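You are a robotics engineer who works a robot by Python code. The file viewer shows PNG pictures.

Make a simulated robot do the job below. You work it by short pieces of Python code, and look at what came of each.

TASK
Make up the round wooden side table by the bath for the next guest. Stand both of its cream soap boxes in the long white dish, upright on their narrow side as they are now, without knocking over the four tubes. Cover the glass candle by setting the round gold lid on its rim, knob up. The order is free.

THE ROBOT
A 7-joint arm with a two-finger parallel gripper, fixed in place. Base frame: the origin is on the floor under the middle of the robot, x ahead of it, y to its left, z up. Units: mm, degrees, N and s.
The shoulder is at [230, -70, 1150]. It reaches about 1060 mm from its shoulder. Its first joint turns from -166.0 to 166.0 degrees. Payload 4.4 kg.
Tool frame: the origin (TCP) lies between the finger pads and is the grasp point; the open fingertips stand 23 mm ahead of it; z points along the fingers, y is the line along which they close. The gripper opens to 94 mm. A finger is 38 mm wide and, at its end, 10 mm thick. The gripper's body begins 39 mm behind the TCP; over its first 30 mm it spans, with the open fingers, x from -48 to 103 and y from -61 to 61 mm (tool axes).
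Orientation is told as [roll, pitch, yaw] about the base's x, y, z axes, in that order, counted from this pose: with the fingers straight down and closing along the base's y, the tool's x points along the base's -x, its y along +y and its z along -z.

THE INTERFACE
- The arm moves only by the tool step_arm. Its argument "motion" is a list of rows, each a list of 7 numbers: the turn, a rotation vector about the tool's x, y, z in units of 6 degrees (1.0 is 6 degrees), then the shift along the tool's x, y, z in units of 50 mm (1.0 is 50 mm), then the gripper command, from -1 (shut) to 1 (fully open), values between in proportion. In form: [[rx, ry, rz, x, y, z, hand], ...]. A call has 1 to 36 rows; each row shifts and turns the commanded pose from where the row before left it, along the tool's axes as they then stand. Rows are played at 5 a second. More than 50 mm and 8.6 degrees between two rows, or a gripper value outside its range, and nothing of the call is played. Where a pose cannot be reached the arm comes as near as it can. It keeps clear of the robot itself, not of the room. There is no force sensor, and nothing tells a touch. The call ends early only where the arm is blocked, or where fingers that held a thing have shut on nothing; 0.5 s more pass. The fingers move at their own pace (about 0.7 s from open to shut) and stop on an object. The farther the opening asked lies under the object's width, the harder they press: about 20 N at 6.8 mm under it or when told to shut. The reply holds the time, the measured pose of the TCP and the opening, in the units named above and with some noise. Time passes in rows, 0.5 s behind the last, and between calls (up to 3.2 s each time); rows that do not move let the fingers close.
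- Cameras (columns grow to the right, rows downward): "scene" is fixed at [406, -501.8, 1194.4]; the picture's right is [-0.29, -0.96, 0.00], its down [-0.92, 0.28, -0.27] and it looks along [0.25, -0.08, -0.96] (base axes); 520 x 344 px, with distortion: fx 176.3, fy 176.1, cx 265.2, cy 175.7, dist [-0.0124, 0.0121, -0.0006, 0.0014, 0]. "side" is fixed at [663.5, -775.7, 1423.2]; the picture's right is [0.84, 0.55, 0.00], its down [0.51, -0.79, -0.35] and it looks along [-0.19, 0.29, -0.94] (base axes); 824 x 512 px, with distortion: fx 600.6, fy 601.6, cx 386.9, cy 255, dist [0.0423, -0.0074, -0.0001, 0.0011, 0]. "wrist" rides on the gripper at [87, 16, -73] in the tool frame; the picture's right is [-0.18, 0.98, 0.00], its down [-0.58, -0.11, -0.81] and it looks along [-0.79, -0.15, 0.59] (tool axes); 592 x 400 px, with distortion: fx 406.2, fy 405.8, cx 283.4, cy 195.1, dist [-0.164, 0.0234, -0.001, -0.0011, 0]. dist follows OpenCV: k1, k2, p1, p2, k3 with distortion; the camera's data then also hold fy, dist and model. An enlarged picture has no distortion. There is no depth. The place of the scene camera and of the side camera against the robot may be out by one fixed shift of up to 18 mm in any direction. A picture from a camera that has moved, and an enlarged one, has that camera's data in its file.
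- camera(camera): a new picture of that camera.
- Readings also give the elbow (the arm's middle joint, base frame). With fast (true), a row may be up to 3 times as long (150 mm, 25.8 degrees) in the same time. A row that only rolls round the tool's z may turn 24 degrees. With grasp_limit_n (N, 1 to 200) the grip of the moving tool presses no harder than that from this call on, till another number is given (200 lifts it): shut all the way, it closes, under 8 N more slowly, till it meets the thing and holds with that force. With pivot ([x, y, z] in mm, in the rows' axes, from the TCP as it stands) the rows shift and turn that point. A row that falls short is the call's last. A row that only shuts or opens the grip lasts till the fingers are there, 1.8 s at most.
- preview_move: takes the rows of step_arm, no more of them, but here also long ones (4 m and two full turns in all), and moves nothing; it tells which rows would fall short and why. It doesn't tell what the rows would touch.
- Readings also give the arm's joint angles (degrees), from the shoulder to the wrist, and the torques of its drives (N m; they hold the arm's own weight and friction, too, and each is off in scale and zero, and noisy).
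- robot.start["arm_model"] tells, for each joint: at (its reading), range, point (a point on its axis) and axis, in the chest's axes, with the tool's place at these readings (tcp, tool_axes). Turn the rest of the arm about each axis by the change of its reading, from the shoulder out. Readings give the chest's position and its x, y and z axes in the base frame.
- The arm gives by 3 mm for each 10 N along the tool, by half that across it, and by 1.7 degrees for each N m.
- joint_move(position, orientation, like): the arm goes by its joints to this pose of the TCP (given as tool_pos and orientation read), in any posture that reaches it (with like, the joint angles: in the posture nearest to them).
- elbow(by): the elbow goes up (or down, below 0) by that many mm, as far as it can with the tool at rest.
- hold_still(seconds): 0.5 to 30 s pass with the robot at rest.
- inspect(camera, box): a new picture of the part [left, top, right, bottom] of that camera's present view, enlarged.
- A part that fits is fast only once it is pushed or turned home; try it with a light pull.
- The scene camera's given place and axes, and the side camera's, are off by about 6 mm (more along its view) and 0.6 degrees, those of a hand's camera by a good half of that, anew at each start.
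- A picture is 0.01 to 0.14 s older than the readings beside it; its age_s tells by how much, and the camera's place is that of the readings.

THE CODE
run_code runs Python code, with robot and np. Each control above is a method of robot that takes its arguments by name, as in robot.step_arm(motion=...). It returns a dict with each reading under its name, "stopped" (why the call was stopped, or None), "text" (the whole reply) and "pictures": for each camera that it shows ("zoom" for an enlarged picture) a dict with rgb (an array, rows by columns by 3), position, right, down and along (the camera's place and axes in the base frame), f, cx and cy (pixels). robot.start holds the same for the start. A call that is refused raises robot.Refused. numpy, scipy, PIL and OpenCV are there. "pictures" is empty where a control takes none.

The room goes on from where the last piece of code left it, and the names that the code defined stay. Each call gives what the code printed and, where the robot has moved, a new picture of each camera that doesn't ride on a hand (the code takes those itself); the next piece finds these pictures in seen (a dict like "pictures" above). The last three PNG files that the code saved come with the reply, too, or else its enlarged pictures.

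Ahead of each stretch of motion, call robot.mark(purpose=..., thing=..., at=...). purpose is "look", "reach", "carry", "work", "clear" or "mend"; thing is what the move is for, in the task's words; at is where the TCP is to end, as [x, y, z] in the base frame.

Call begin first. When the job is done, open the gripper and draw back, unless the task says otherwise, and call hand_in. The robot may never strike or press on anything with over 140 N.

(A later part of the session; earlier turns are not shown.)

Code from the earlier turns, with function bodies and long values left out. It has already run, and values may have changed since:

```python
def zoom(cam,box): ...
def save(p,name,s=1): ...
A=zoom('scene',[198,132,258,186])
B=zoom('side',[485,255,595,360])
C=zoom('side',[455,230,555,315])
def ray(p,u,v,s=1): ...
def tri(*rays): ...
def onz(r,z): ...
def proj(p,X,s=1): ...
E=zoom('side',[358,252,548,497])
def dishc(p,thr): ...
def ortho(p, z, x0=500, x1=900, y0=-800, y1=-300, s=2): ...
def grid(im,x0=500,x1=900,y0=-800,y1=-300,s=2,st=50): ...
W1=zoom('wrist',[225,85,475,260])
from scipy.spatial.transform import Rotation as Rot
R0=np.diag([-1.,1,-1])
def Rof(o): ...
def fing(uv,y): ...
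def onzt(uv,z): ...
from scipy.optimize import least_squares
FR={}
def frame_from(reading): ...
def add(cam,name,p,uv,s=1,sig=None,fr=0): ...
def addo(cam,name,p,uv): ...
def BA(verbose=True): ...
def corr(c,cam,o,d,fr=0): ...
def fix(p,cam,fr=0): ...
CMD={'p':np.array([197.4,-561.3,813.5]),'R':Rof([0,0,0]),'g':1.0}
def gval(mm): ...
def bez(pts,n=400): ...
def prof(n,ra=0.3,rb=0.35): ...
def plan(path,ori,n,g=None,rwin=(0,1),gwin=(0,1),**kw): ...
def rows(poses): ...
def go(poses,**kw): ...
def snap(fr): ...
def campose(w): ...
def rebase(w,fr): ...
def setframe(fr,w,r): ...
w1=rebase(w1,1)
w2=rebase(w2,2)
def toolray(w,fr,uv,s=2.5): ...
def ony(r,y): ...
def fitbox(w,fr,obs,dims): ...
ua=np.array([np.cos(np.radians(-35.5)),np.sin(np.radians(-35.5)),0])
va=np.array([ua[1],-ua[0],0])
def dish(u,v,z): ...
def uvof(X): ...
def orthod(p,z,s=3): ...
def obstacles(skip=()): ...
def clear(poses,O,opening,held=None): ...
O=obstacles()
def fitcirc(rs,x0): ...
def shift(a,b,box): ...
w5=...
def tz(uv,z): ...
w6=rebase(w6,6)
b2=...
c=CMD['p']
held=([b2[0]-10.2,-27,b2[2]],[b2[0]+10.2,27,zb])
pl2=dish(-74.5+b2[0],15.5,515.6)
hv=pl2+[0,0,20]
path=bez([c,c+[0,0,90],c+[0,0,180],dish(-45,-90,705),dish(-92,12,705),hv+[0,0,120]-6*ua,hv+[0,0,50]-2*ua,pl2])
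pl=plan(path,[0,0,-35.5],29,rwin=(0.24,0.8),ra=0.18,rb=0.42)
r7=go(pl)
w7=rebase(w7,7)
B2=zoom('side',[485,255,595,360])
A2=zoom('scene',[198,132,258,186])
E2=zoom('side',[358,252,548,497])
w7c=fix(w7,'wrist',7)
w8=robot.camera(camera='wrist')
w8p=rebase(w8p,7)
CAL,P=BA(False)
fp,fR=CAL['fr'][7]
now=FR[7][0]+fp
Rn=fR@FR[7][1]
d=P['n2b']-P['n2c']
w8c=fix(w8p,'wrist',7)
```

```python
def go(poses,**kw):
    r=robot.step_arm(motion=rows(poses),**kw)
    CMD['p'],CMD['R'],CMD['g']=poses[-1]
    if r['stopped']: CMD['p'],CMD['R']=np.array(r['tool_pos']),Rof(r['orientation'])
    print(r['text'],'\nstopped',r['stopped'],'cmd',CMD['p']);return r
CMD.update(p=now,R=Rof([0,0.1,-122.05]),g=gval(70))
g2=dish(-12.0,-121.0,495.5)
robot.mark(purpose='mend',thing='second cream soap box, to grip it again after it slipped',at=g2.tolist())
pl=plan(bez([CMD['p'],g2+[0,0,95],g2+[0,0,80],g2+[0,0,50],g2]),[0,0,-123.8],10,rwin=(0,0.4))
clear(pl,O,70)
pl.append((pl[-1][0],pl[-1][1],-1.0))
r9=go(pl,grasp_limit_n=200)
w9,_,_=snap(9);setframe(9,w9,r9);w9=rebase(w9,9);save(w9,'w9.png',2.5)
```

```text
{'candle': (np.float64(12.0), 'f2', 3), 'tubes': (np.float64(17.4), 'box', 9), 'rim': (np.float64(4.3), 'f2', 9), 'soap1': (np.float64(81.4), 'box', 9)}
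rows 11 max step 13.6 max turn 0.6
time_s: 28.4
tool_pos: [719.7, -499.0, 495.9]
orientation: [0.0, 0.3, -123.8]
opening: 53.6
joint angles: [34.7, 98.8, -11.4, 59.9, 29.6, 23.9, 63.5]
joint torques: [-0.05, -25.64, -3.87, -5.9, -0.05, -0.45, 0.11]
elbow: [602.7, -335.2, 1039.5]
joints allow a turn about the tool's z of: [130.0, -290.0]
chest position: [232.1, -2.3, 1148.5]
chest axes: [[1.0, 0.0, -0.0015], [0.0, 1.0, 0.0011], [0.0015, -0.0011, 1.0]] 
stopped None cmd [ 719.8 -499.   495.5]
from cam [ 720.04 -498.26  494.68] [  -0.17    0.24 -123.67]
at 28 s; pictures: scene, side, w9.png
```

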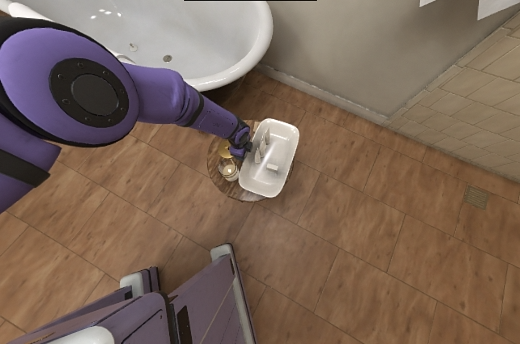

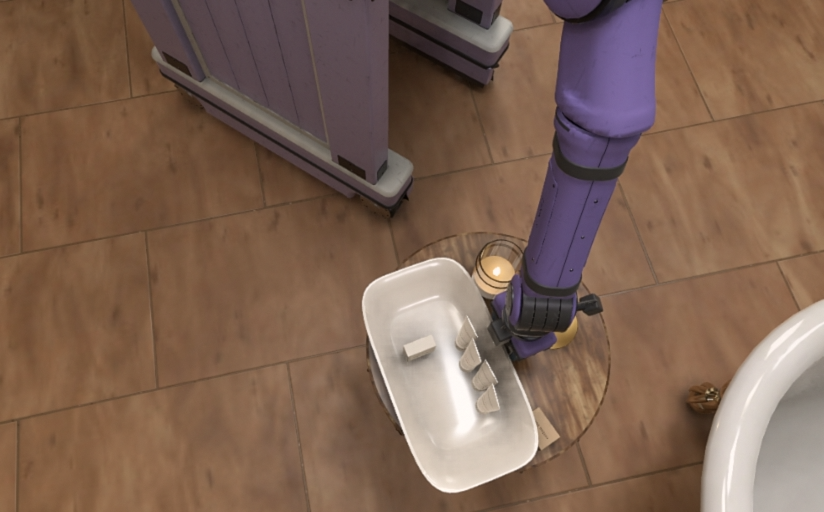

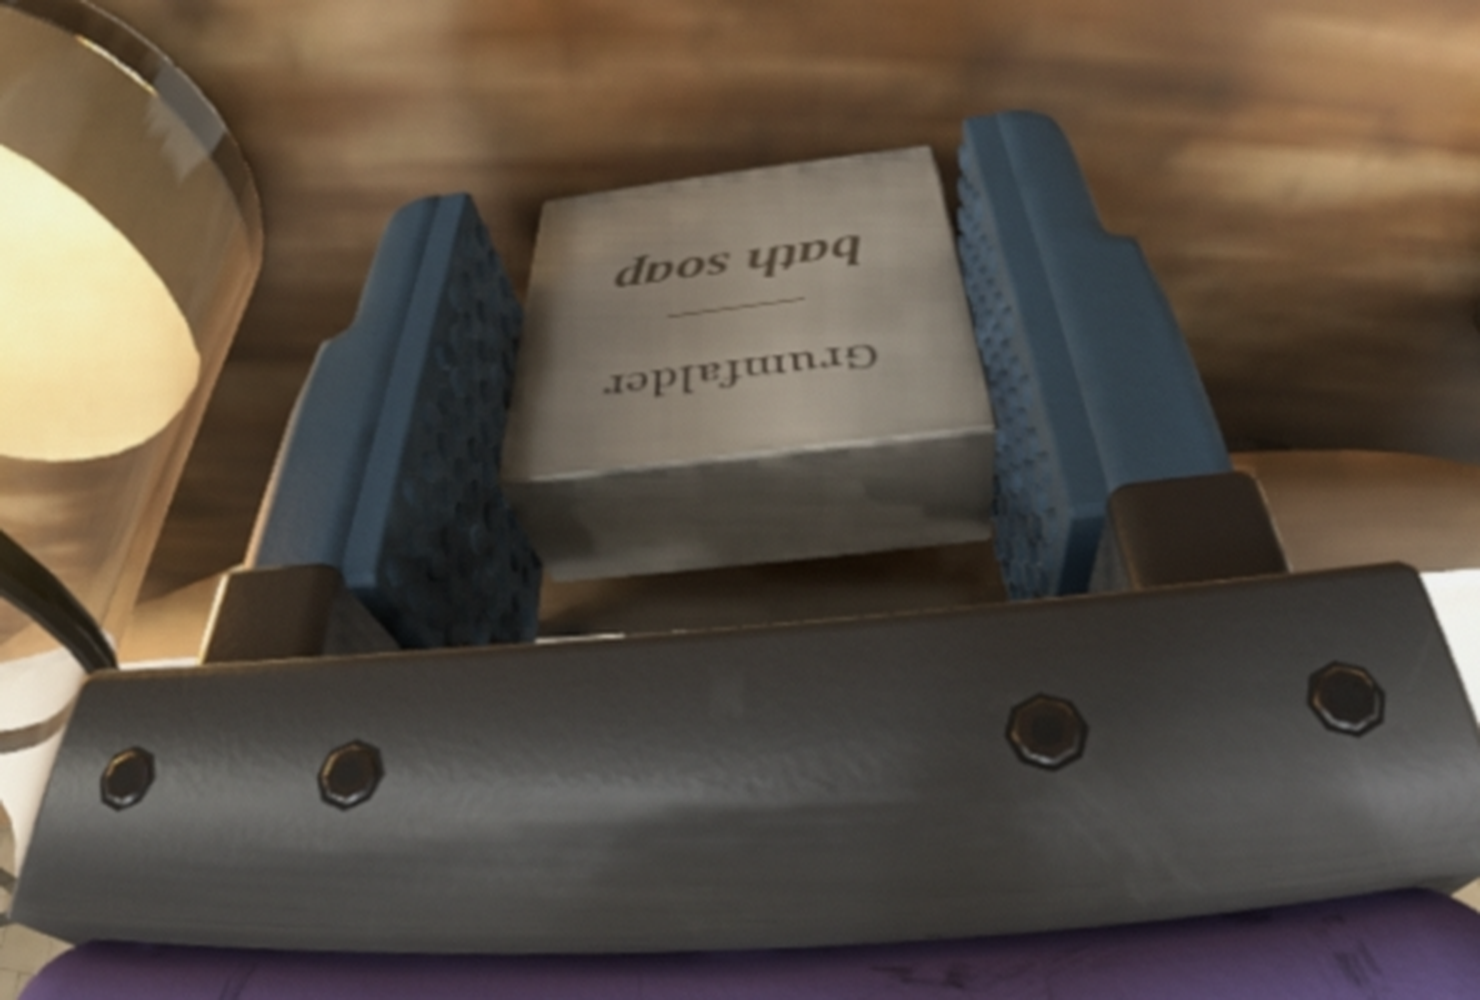

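```python
b2=fitbox(w9,9,{(1,-1,0):(500,485),(1,1,0):(994,428),(-1,-1,0):(550,582),(-1,1,0):(989,540),(1,-1,1):(543,204),(1,1,1):(932,145)},(20.3,53.6,51))
c=CMD['p'];lift=c-7*va+ua*1+[0,0,30]
robot.mark(purpose='carry',thing='second cream soap box into the long white dish',at=dish(-84,15,512).tolist())
pl=plan(bez([c,c-5*va+[0,0,3],lift-[0,0,22],lift]),None,5)
clear(pl,O,54)
r10=go(pl)
w10,_,_=snap(10);setframe(10,w10,r10);w10=rebase(w10,10);save(w10,'w10.png',2.5)
print(shift(w9,w10,(235,90,355,162)))
```

```text
top centre, rot, thick, height [-10.1  -0.1  -5.2   0.1  -0.6  -0.   20.3  50. ] cost 0.32939155119916547
{'candle': (np.float64(13.3), 'rail', 0), 'tubes': (np.float64(18.5), 'box', 0), 'rim': (np.float64(5.7), 'f2', 0), 'soap1': (np.float64(82.7), 'box', 0)}
rows 5 max step 8.4 max turn 0.0
time_s: 29.7
tool_pos: [724.8, -494.0, 524.7]
orientation: [0.0, 0.3, -123.8]
opening: 53.6
joint angles: [33.9, 94.8, -11.0, 64.8, 29.8, 23.0, 63.1]
joint torques: [0.03, -25.55, -4.48, -6.16, -0.15, -0.24, 0.14]
elbow: [609.0, -331.6, 1070.2]
joints allow a turn about the tool's z of: [130.0, -290.0]
chest position: [232.1, -2.3, 1148.5]
chest axes: [[1.0, 0.0, -0.0015], [0.0, 1.0, 0.001], [0.0015, -0.001, 1.0]] 
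stopped None cmd [ 724.7 -493.9  525.5]
from cam [ 726.74 -493.51  524.13] [  -0.03    0.19 -123.77]
(0.0, 0.0, 0.99)
at 30 s; pictures: scene, side, w10.png
```

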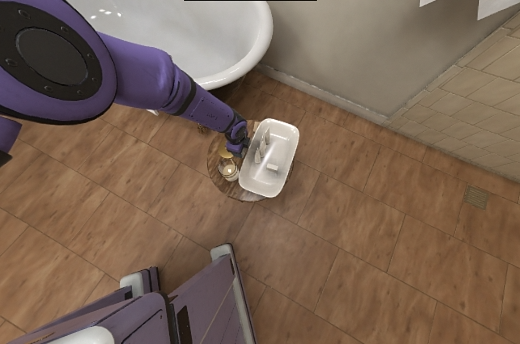

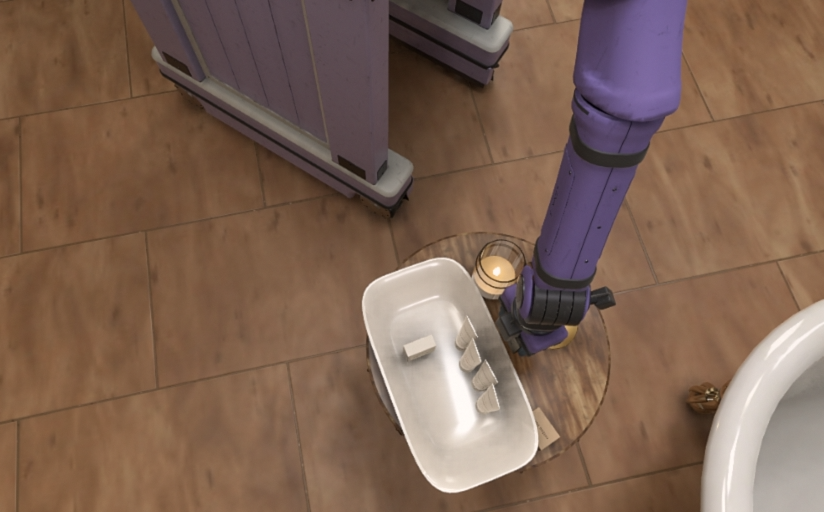

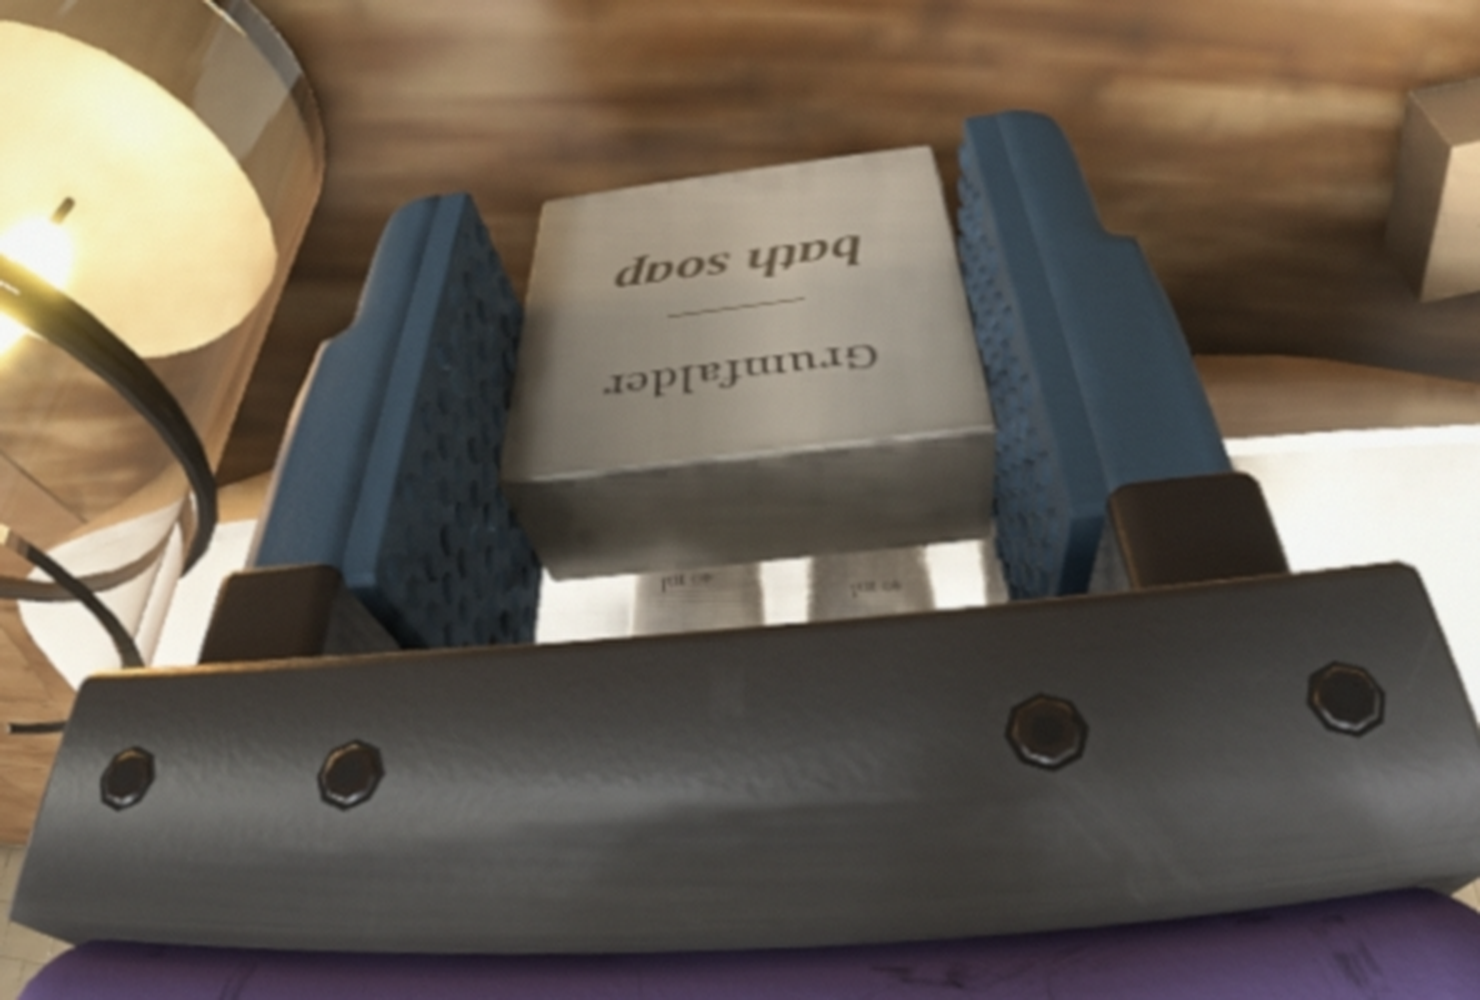

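```python
zb=b2[2]+b2[7];held=([b2[0]-10.2,-27,b2[2]],[b2[0]+10.2,27,zb])
pl2=dish(-73+b2[0],15,511.3);c=CMD['p']
path=bez([c,c+[0,0,80],c+[0,0,150],dish(-85,-110,690),dish(-105,-5,690),pl2+[0,0,135]-8*ua,pl2+[0,0,70]-3*ua,pl2])
pl=plan(path,[0,0,-35.5],27,rwin=(0.17,0.75),ra=0.18,rb=0.42)
for p,_,_ in pl[::2]: print(uvof(p))
clear(pl,O,54,held)
sv=CMD['p'];CMD['p']=pl[4][0];clear(pl[5:18],O,54,held);CMD['p']=sv
robot.mark(purpose='carry',thing='second cream soap box into the long white dish',at=pl2.tolist())
r11=go(pl)
w11,_,_=snap(11);setframe(11,w11,r11);w11=rebase(w11,11);save(w11,'w11.png',2.5)
print(shift(w9,w11,(235,90,355,162)),uvof(FR[11][0]))
save(zoom('wrist',[180,10,420,130]),'z.png',2)
```

```text
[ -11.  -128.   528.5]
[ -11.2 -127.9  550.4]
[ -13.9 -126.8  585.3]
[ -22.7 -121.6  620.8]
[ -39.7 -107.3  650. ]
[-60.6 -81.8 666. ]
[-78.1 -49.6 665.7]
[-87.8 -18.5 648.7]
[-89.5   2.3 618.7]
[-87.6  11.6 585.1]
[-85.5  14.4 554.8]
[-84.1  14.9 531.3]
[-83.4  15.  516.4]
[-83.1  15.  511.3]
{'candle': (np.float64(20.2), 'f2', 4), 'tubes': (np.float64(15.2), 'rail', 26), 'rim': (np.float64(10.9), 'held', 2), 'soap1': (np.float64(9.6), 'held', 26)}
{'candle': (np.float64(27.5), 'f2', 0), 'tubes': (np.float64(21.6), 'held', 10), 'rim': (np.float64(41.2), 'held', 0), 'soap1': (np.float64(51.8), 'held', 12)}
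rows 27 max step 18.5 max turn 7.2
time_s: 35.5
tool_pos: [583.3, -567.0, 511.0]
orientation: [0.2, -0.1, -35.6]
opening: 53.6
joint angles: [57.5, 93.7, 3.9, 71.5, -14.2, 15.2, -8.5]
joint torques: [0.57, -25.5, 1.39, -4.5, -0.16, -0.38, 0.04]
elbow: [478.9, -458.6, 1077.0]
joints allow a turn about the tool's z of: [240.0, -200.0]
chest position: [231.8, -2.6, 1148.5]
chest axes: [[1.0, 0.0, -0.0013], [0.0, 1.0, 0.0013], [0.0013, -0.0013, 1.0]] 
stopped None cmd [ 582.9 -568.4  511.3]
from cam [ 583.75 -567.99  509.67] [  0.12   0.06 -35.42]
(0.0, 0.0, 0.99) [-83.2  13.9 510.3]
at 35 s; pictures: scene, side, w11.png, z.png
```

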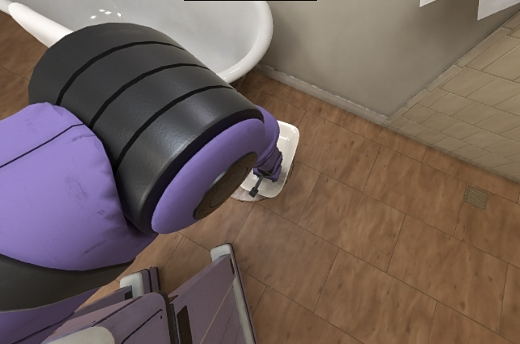

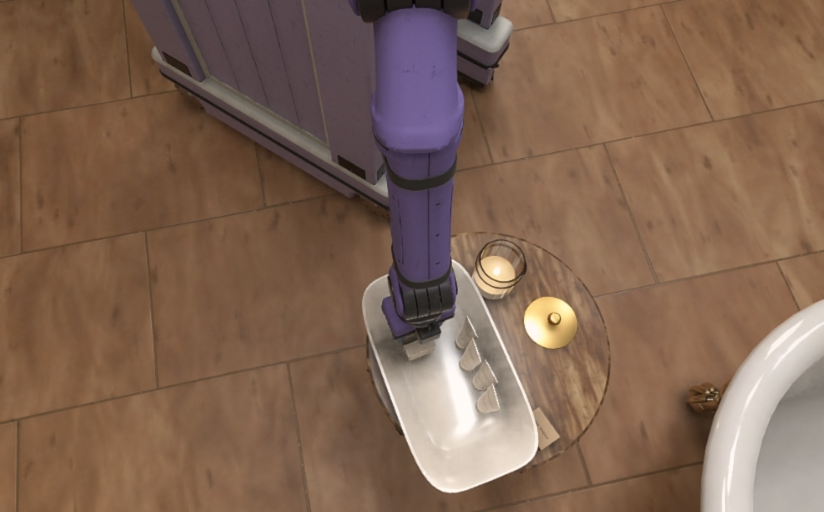

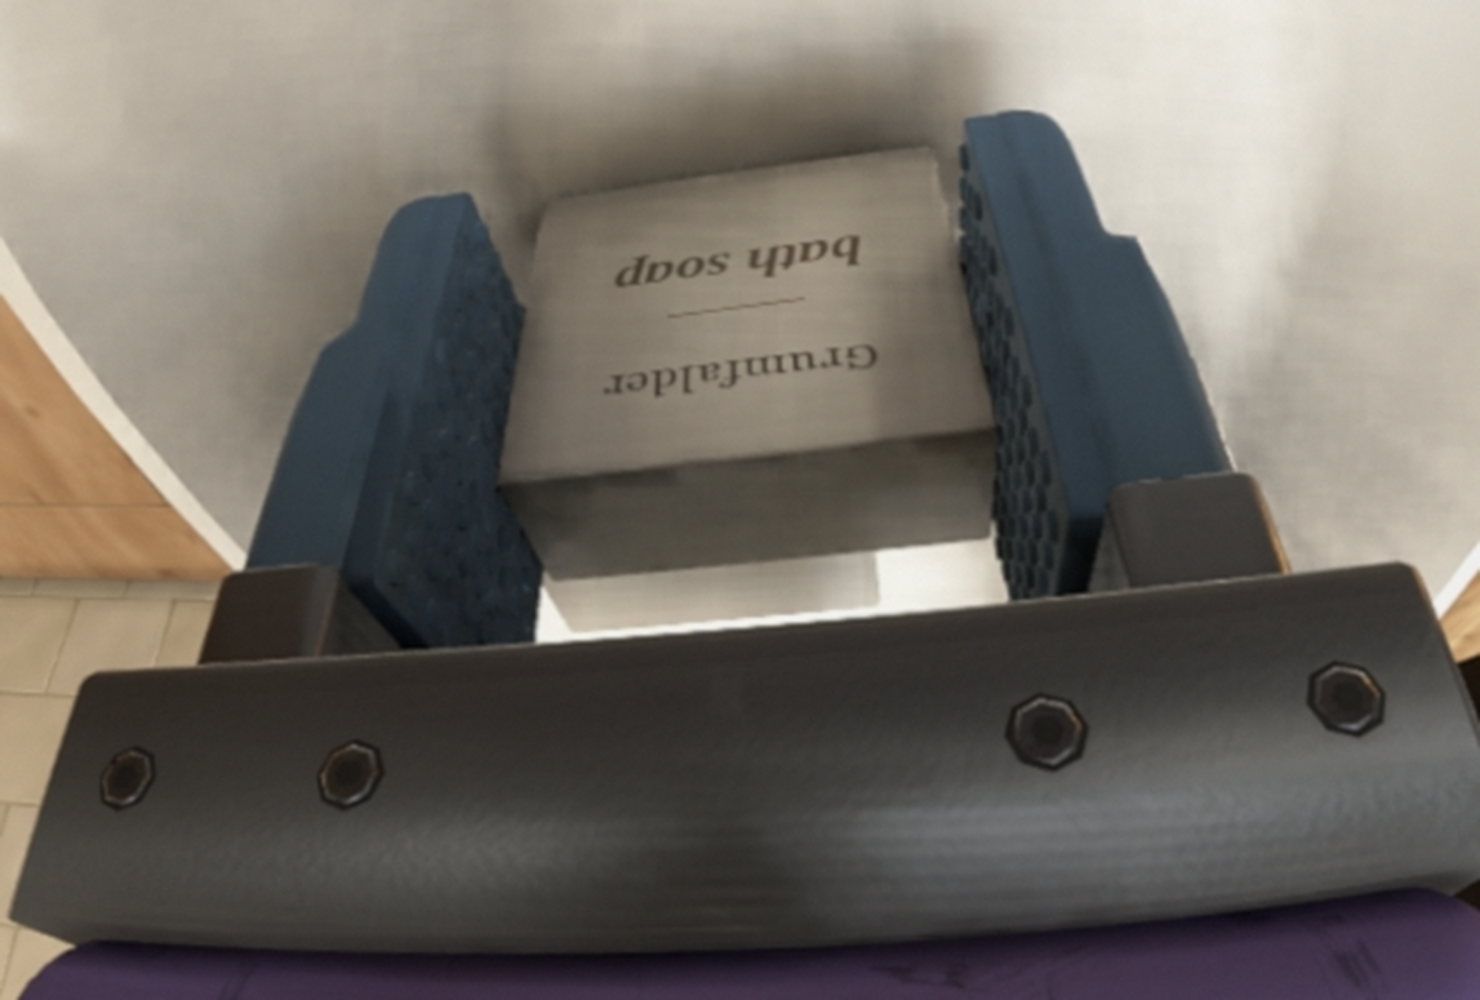

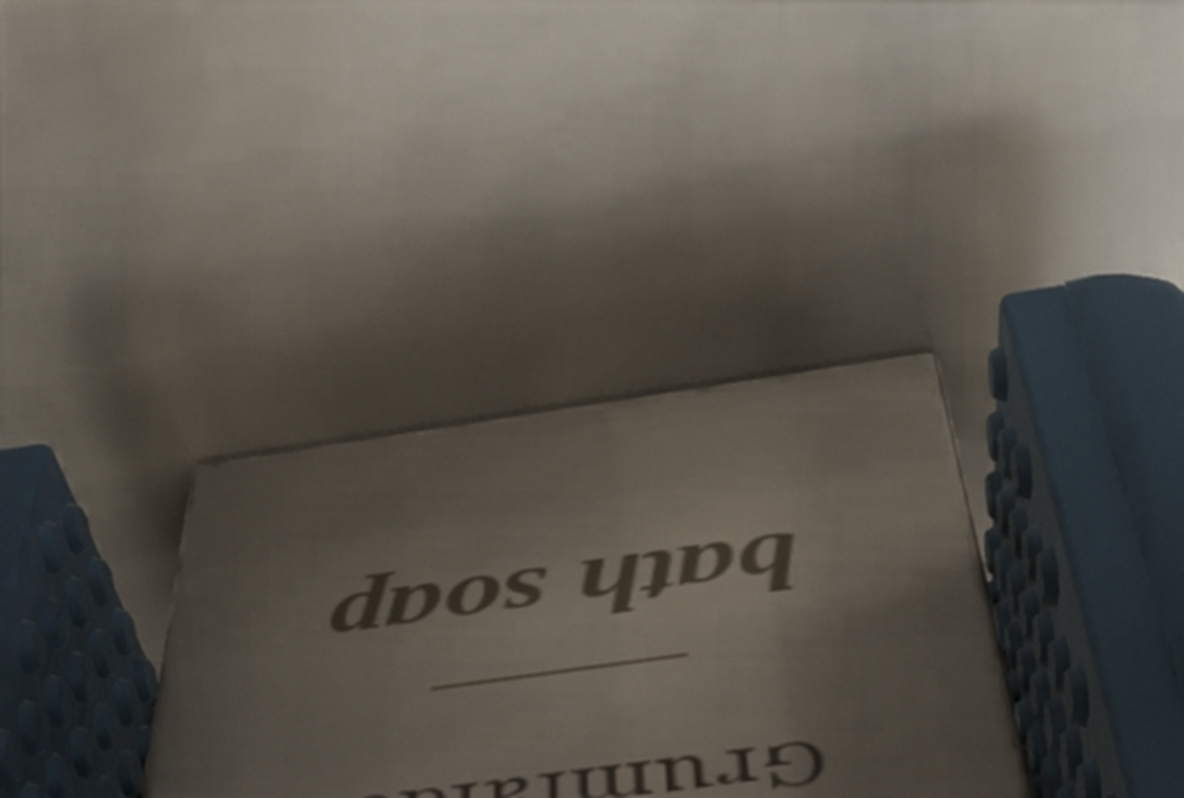

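```python
Ac,Bc,Cc=fix(A,'scene'),fix(B,'side'),fix(C,'side');w1c=fix(w1,'wrist',1);w2c=fix(w2,'wrist',2);w5c=fix(w5,'wrist',5);W1c=fix(rebase(W1,0),'wrist',0)
rs=[ray(Ac,*q,2) for q in [(397,228),(525,108),(643,215),(515,336)]]+[ray(Bc,*q,1.5) for q in [(500,470),(680,303),(892,510),(715,683)]]
print('lid fixed',fitcirc(rs,[764,-438,452,44]))
rw=[ray(w1c,*q,2.5) for q in [(432,245),(480,185),(545,157),(720,174),(785,235),(808,300),(770,385),(680,431)]]+[ray(w2c,*q,2.5) for q in [(846,510),(820,570),(740,624)]]
print('lid all',fitcirc(rs+rw,[764,-438,452,44]))
rs=[ray(Ac,*q,2) for q in [(395,455),(515,341),(623,440),(505,557)]]+[ray(Cc,*q,1.5) for q in [(393,260),(585,88),(800,295),(612,467)]]
print('rim fixed',fitcirc(rs,[648,-426,545,36]))
rw=[ray(w8c,*q,2.5) for q in [(235,15),(268,100),(276,170),(250,235),(197,268),(110,277),(20,258)]]+[ray(w5c,*q,2.5) for q in [(20,232),(110,315),(165,440),(140,495),(40,524)]]+[ray(W1c,*q,2.5) for q in [(1021,752),(1150,663),(1286,710),(1130,800)]]
print('rim all',fitcirc(rs+rw,[648,-426,545,36]))
def onaxis(r,c): 
    o,d=r;t=(np.array(c)-o[:2])@d[:2]/(d[:2]@d[:2]);return o+t*d
for nm,w,q in [('knob L',w1c,(561,385)),('knob R',w1c,(660,381)),('stem foot L',w1c,(595,318)),('stem foot R',w1c,(637,316)),('stem foot2 L',w2c,(591,530)),('stem foot2 R',w2c,(643,527))]: print(nm,onaxis(ray(w,*q,2.5),[764,-438]))
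L1=zoom('side',[515,290,590,355]);save(L1,'L1.png',1.5)
```

```text
lid fixed (array([ 764.2, -438.6,  452.7,   43.7]), np.float64(0.27))
lid all (array([ 764. , -438.6,  452. ,   43.7]), np.float64(1.52))
rim fixed (array([ 648.3, -426. ,  546.1,   34.4]), np.float64(0.43))
rim all (array([ 648.5, -425.9,  546.1,   34.6]), np.float64(1.32))
knob L [ 754.  -441.2  476.6]
knob R [ 773.4 -433.5  472.9]
stem foot L [ 759.4 -439.7  455.1]
stem foot R [ 768.2 -436.2  453.2]
stem foot2 L [ 759.  -439.9  453.2]
stem foot2 R [ 768.  -436.2  451.6]
at 35 s; pictures: L1.png
```

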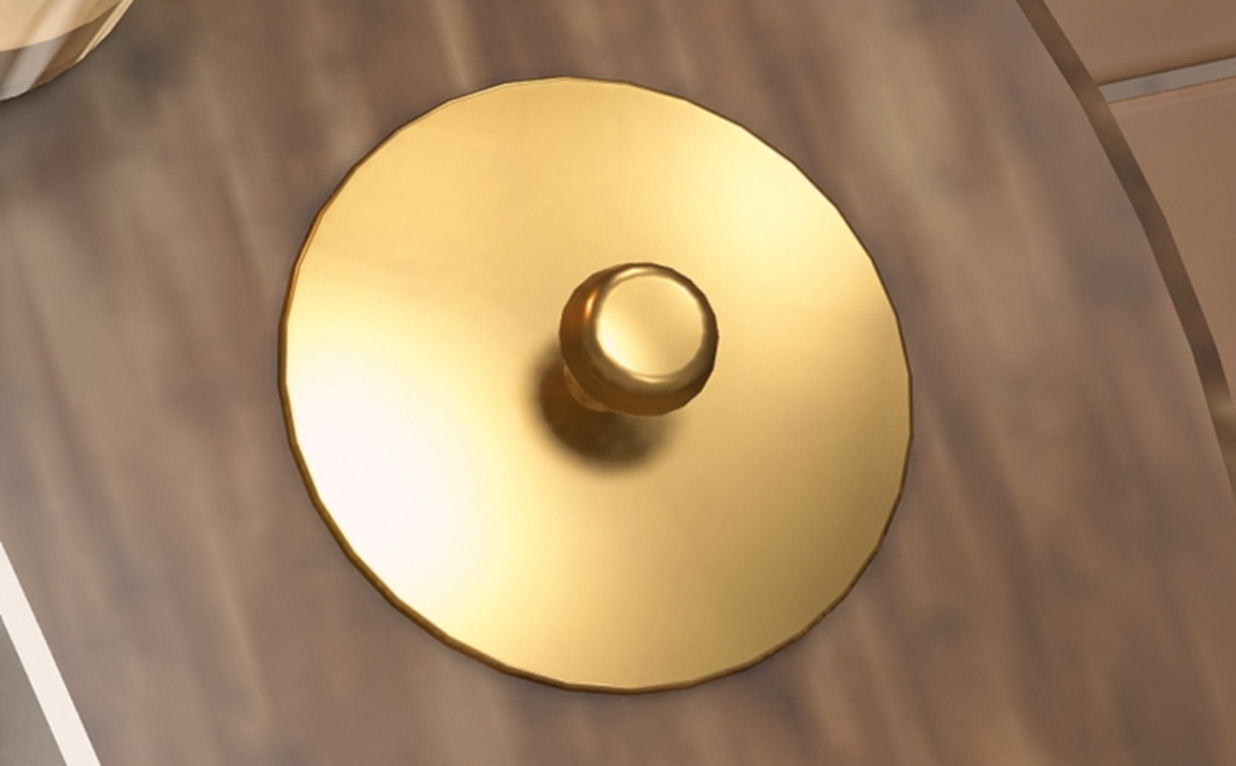

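```python
up=CMD['p']+[0,0,85]
robot.mark(purpose='clear',thing='second cream soap box',at=up.tolist())
CMD['g']=gval(66)
pl=[(CMD['p'],CMD['R'],gval(66))]+plan(bez([CMD['p'],up]),None,5,ra=0.55,rb=0.25)
clear(pl,O,66)
r=go(pl)
c=CMD['p'];g3=np.array([764,-438.4,482.6])
path=bez([c,c+[0,0,60],dish(-75,-60,690),g3+[-15,-10,200],g3+[0,0,130],g3+[0,0,60],g3])
pl=plan(path,[0,0,-60],19,g=gval(50),rwin=(0.2,0.75),gwin=(0.3,0.5),ra=0.15,rb=0.42)
clear(pl,O,66)
pl.append((pl[-1][0],pl[-1][1],-1.0))
if r['stopped'] is None:
    robot.mark(purpose='reach',thing='round gold lid, by its knob',at=g3.tolist())
    r12=go(pl)
    w12,_,_=snap(12);setframe(12,w12,r12);w12=rebase(w12,12);save(w12,'w12.png',2.5)
    H12=zoom('side',[390,265,570,400]);save(H12,'H12.png',1.8)
```

```text
{'candle': (np.float64(67.4), 'rail', 0), 'tubes': (np.float64(15.2), 'rail', 2), 'rim': (np.float64(28.6), 'f2', 0), 'soap1': (np.float64(10.9), 'f2', 0)}
rows 6 max step 23.9 max turn 0.0
time_s: 37.3
tool_pos: [581.8, -568.6, 597.5]
orientation: [0.2, -0.1, -35.6]
opening: 66.3
joint angles: [57.4, 82.9, 3.6, 83.1, -13.8, 14.4, -8.2]
joint torques: [0.63, -25.16, 0.72, -4.98, -0.14, -0.24, 0.1]
elbow: [484.8, -462.8, 1167.4]
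joints allow a turn about the tool's z of: [240.0, -200.0]
chest position: [231.8, -2.6, 1148.5]
chest axes: [[1.0, 0.0, -0.0012], [0.0, 1.0, 0.0013], [0.0012, -0.0013, 1.0]] 
stopped None cmd [ 582.9 -568.4  596.3]
{'candle': (np.float64(24.0), 'rail', 16), 'tubes': (np.float64(19.1), 'f1', 1), 'rim': (np.float64(48.6), 'rail', 18), 'soap1': (np.float64(68.9), 'f2', 0)}
rows 20 max step 25.3 max turn 3.0
time_s: 41.8
tool_pos: [762.9, -438.3, 483.5]
orientation: [0.2, 0.0, -60.1]
opening: 19.7
joint angles: [34.2, 99.9, -0.9, 58.0, 2.8, 22.0, 23.6]
joint torques: [-0.04, -25.6, -0.91, -6.24, -0.17, -0.27, 0.15]
elbow: [601.9, -324.7, 1027.7]
joints allow a turn about the tool's z of: [180.0, -230.0]
chest position: [232.1, -2.2, 1148.5]
chest axes: [[1.0, 0.0, -0.0015], [0.0, 1.0, 0.001], [0.0015, -0.001, 1.0]] 
stopped None cmd [ 764.  -438.4  482.6]
from cam [ 764.73 -437.93  481.19] [  0.08  -0.07 -60.1 ]
at 42 s; pictures: scene, side, w12.png, H12.png
```

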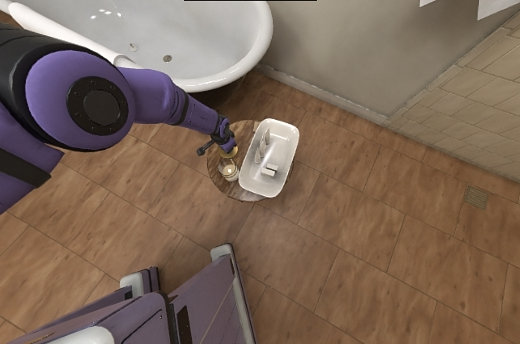

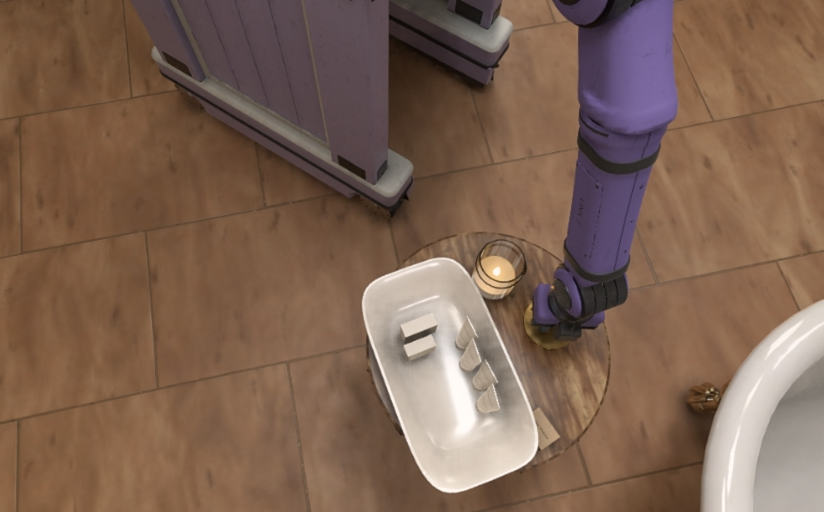

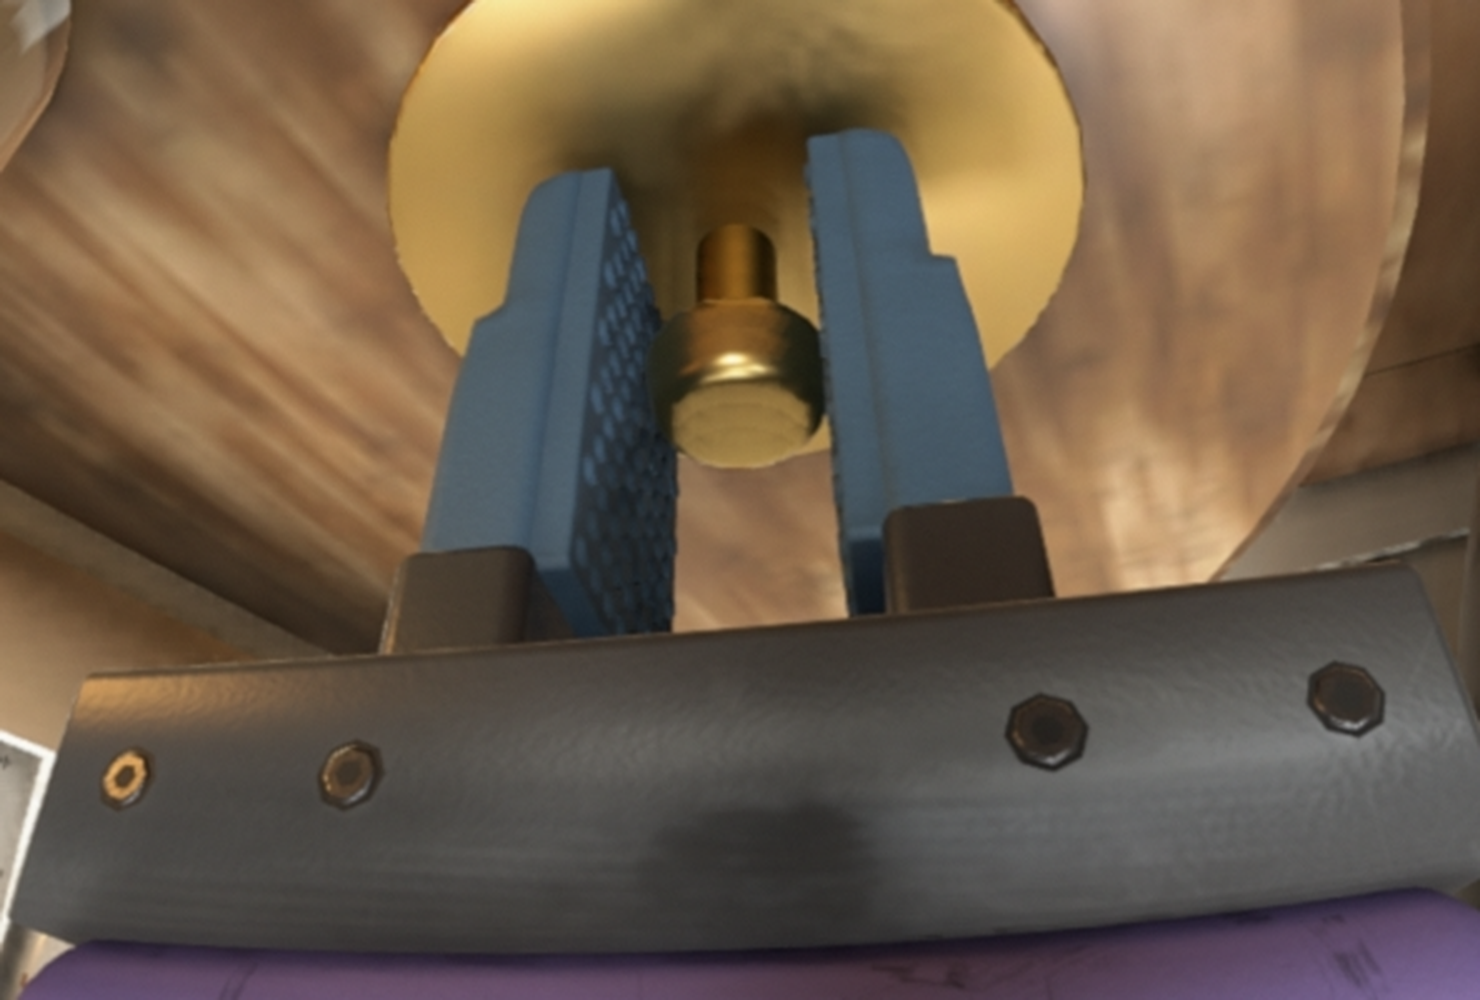

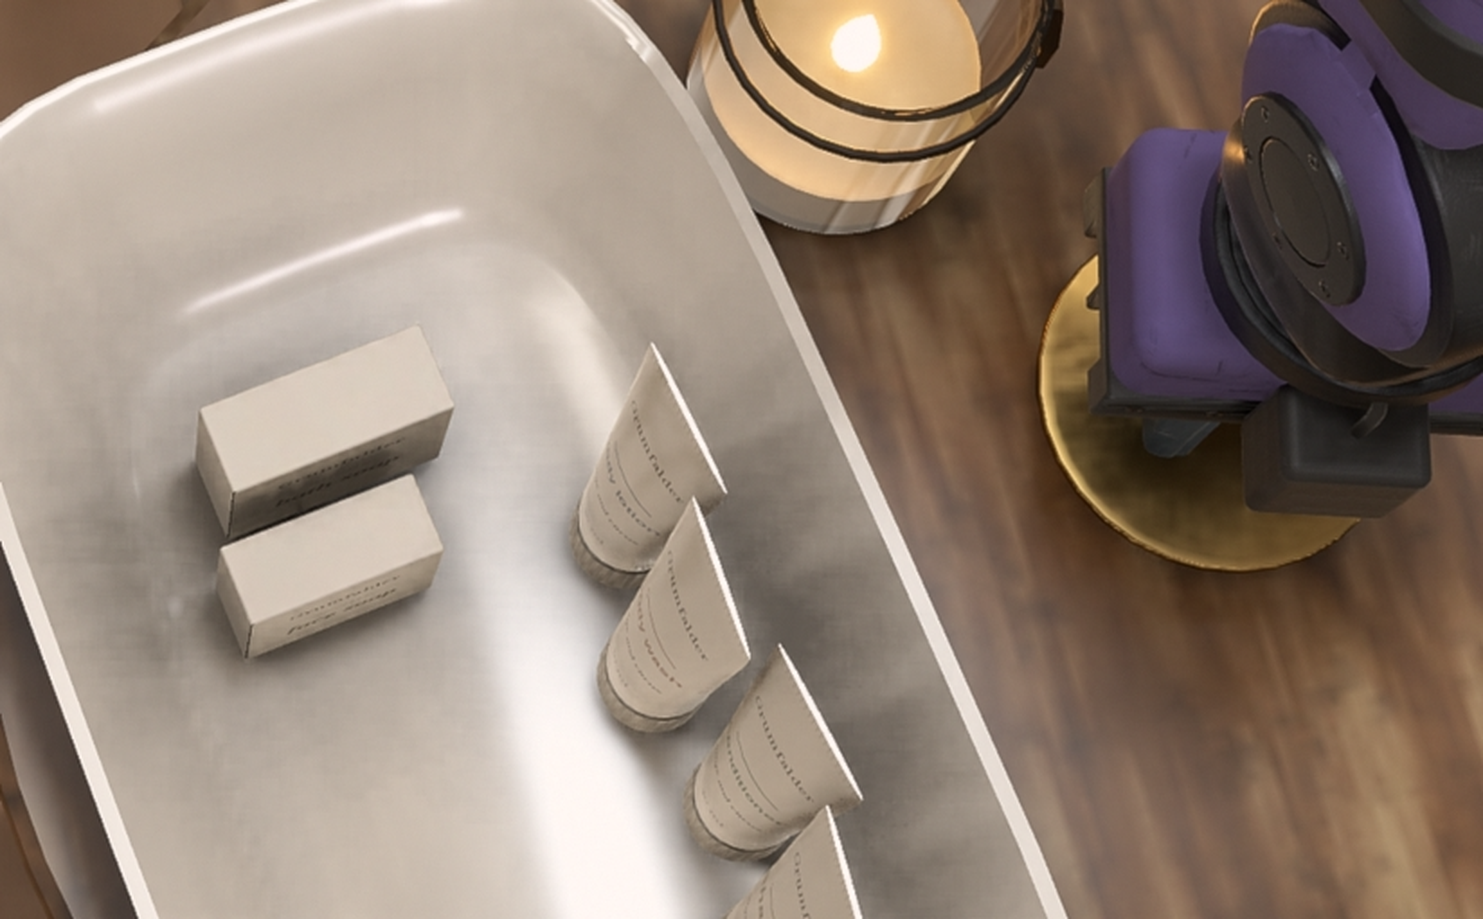

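```python
def fitlid(w,fr,pts,rad=43.7):
    rs=[toolray(w,fr,q) for q in pts]
    s=least_squares(lambda x:[np.linalg.norm(onz(r,x[2])[:2]-x[:2])-rad for r in rs],[0,0,30]);return s.x,np.abs(s.fun).max()
lidpts=[(470,3),(405,95),(388,190),(412,290),(460,355),(1010,3),(1065,85),(1084,170),(1055,290),(995,365),(815,452)]
print(fitlid(w12,12,lidpts))
c=CMD['p'];pl3=np.array([648.5,-425.8,579.8]);hv=pl3+[0,0,14]
path=bez([c,c+[0,0,70],c+[0,0,135],c+[-15,2,165],hv+[15,-2,62],hv+[0,0,35],hv])
pl=plan(path,None,15,ra=0.3,rb=0.4)
clear(pl,O,20,([-44,-44,28],[44,44,33]))
for p,_,_ in pl: print(p)
robot.mark(purpose='carry',thing='round gold lid onto the rim of the glass candle',at=pl3.tolist())
r13=go(pl)
w13,_,_=snap(13);setframe(13,w13,r13);w13=rebase(w13,13);save(w13,'w13.png',2.5)
H13=zoom('side',[455,215,565,315]);save(H13,'H13.png',1.6)
A13=zoom('scene',[200,145,260,195]);save(A13,'A13.png',2)
```

```text
(array([-0.7,  0. , 29.6]), np.float64(0.2351597735139066))
{'candle': (np.float64(10.5), 'held', 5), 'tubes': (np.float64(53.6), 'held', 11), 'rim': (np.float64(41.9), 'held', 3), 'soap1': (np.float64(105.3), 'held', 14)}
[ 764.  -438.4  486.6]
[ 764.  -438.4  498.3]
[ 763.8 -438.4  516. ]
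[ 763.1 -438.3  537.9]
[ 760.9 -438.   561. ]
[ 756.  -437.5  583.9]
[ 746.7 -436.5  605.2]
[ 731.6 -434.8  622.7]
[ 711.2 -432.6  633.6]
[ 688.5 -430.2  636.5]
[ 668.  -428.   631.1]
[ 654.5 -426.5  618.9]
[ 649.5 -425.9  605.7]
[ 648.6 -425.8  596.8]
[ 648.5 -425.8  593.8]
rows 15 max step 23.3 max turn 0.0
time_s: 45.2
tool_pos: [647.2, -424.9, 593.6]
orientation: [0.2, 0.0, -60.1]
opening: 19.7
joint angles: [40.5, 81.2, 0.1, 93.5, 1.4, 5.1, 18.3]
joint torques: [-0.32, -24.44, 0.17, -3.18, -0.19, -0.27, 0.07]
elbow: [584.6, -376.3, 1180.3]
joints allow a turn about the tool's z of: [220.0, -260.0]
chest position: [232.0, -2.3, 1148.5]
chest axes: [[1.0, -0.0001, -0.0014], [0.0001, 1.0, 0.0011], [0.0014, -0.0011, 1.0]] 
stopped None cmd [ 648.5 -425.8  593.8]
from cam [ 646.7  -425.28  591.63] [  0.11  -0.04 -60.13]
at 45 s; pictures: scene, side, w13.png, H13.png, A13.png
```

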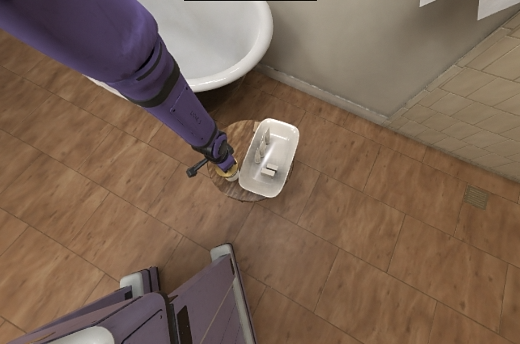

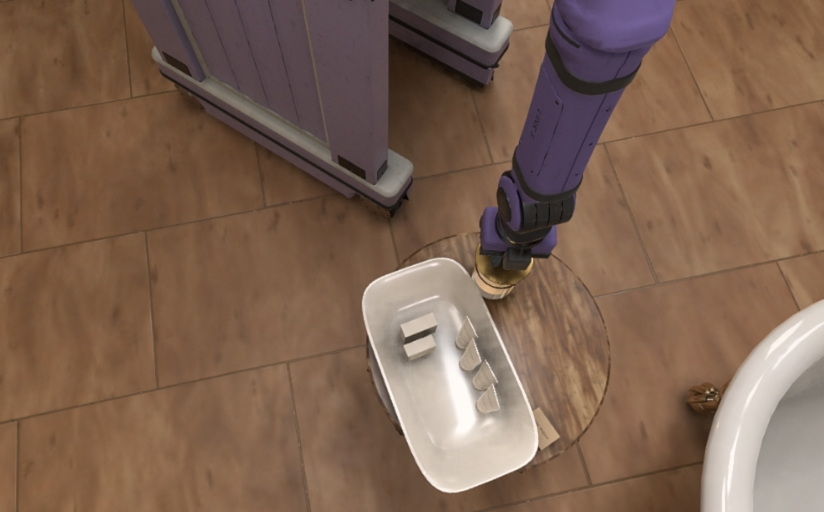

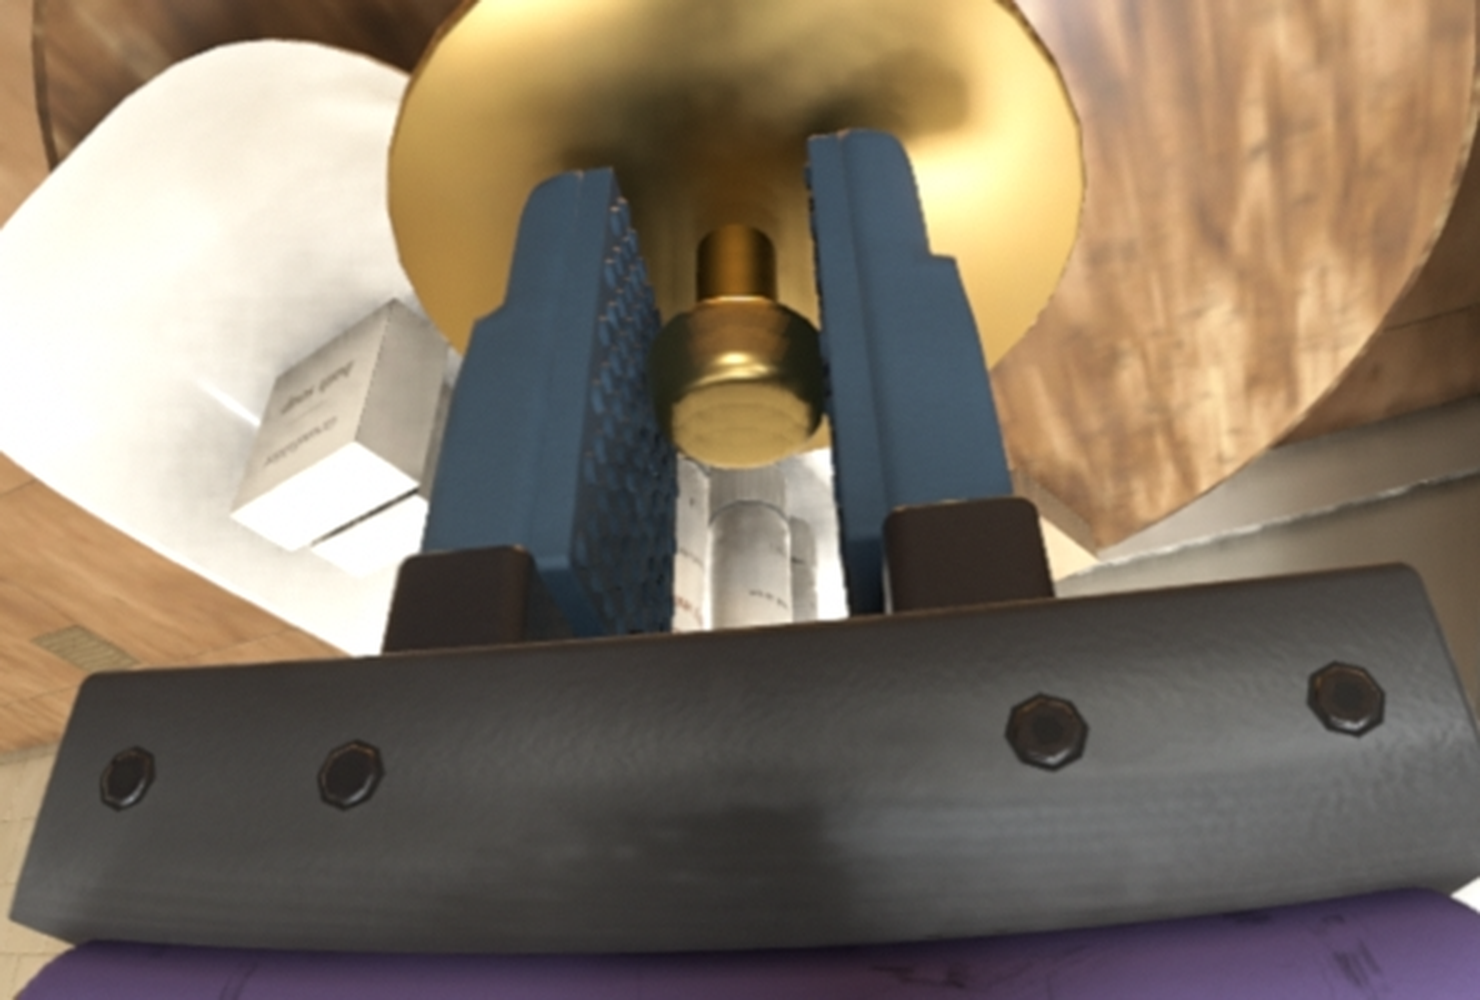

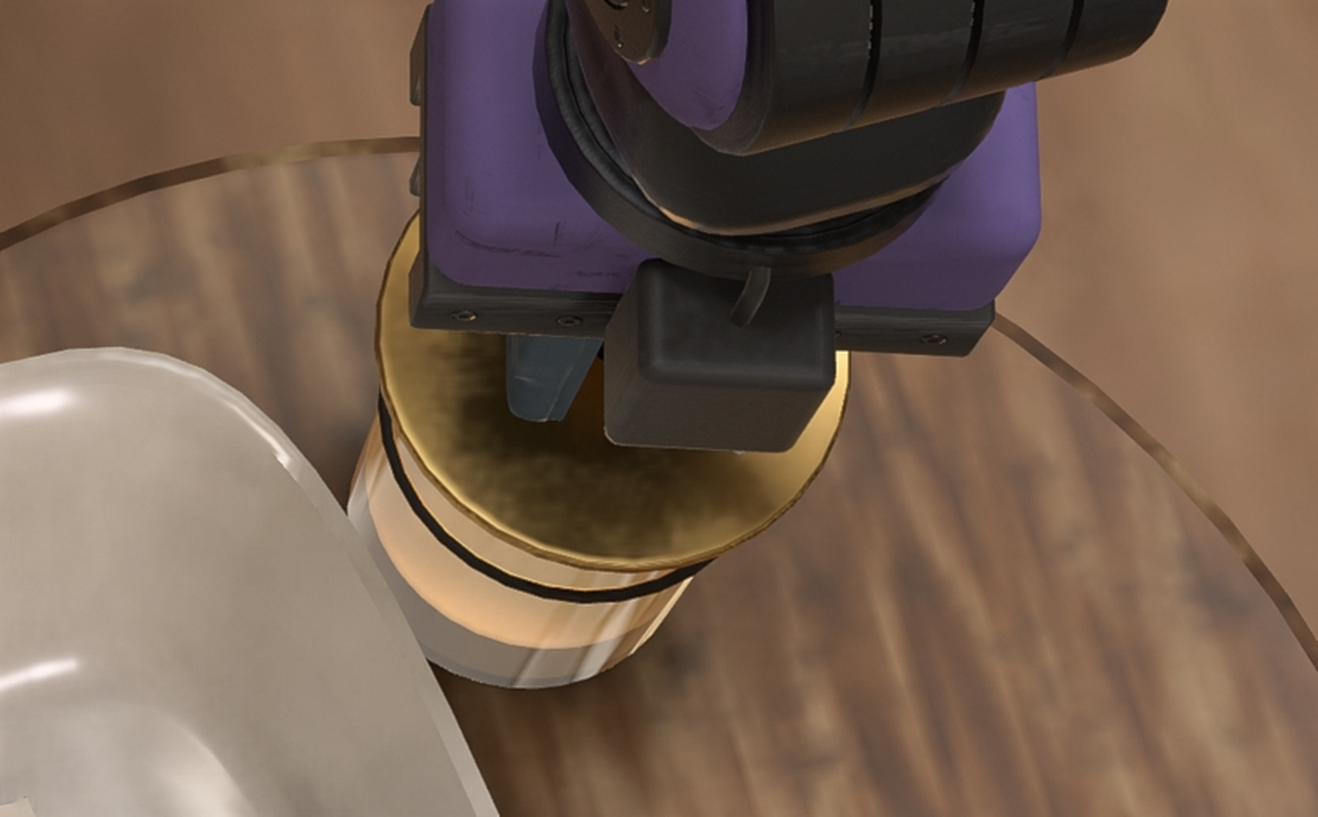

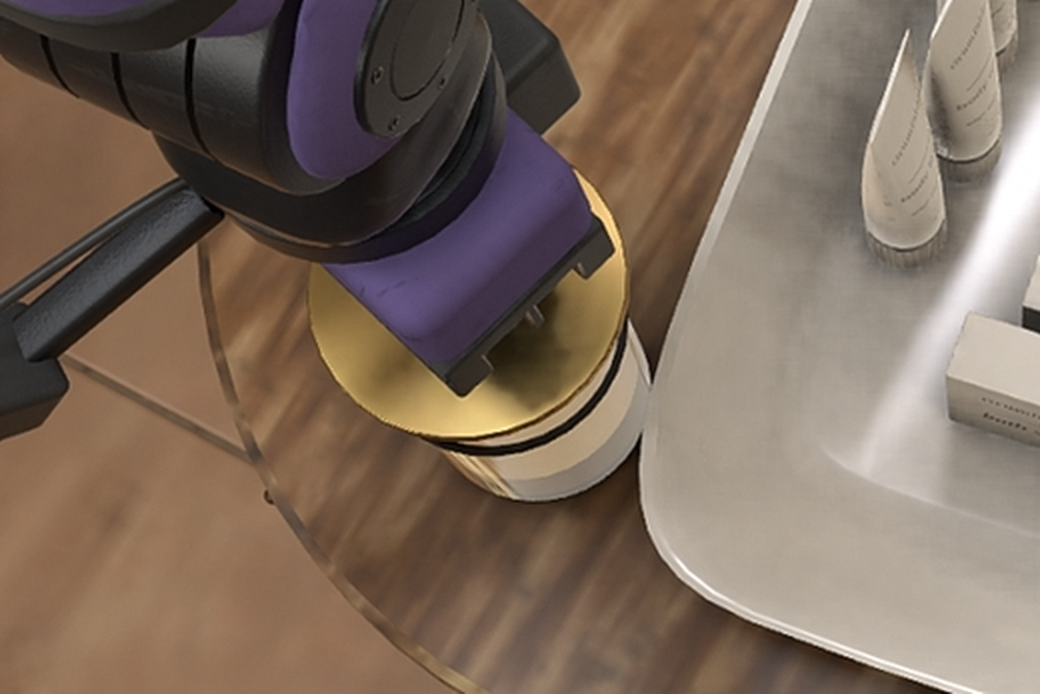

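```python
Ha,Hs=fix(A13,'scene'),fix(H13,'side')
rs=[ray(Ha,*q,2) for q in [(307,300),(330,372),(385,421),(465,440),(560,407),(615,343),(630,275),(610,212),(577,171)]]+[ray(Hs,*q,1.6) for q in [(415,215),(385,270),(375,335),(398,435),(480,530),(560,563),(640,572),(740,545),(820,472),(850,370)]]
lid,e=fitcirc(rs,[648,-426,562,44]);print(lid,e)
```

```text
[ 648.3 -426.2  561.2   43.8] 0.62
at 45 s; pictures: none, as the robot has not moved
```

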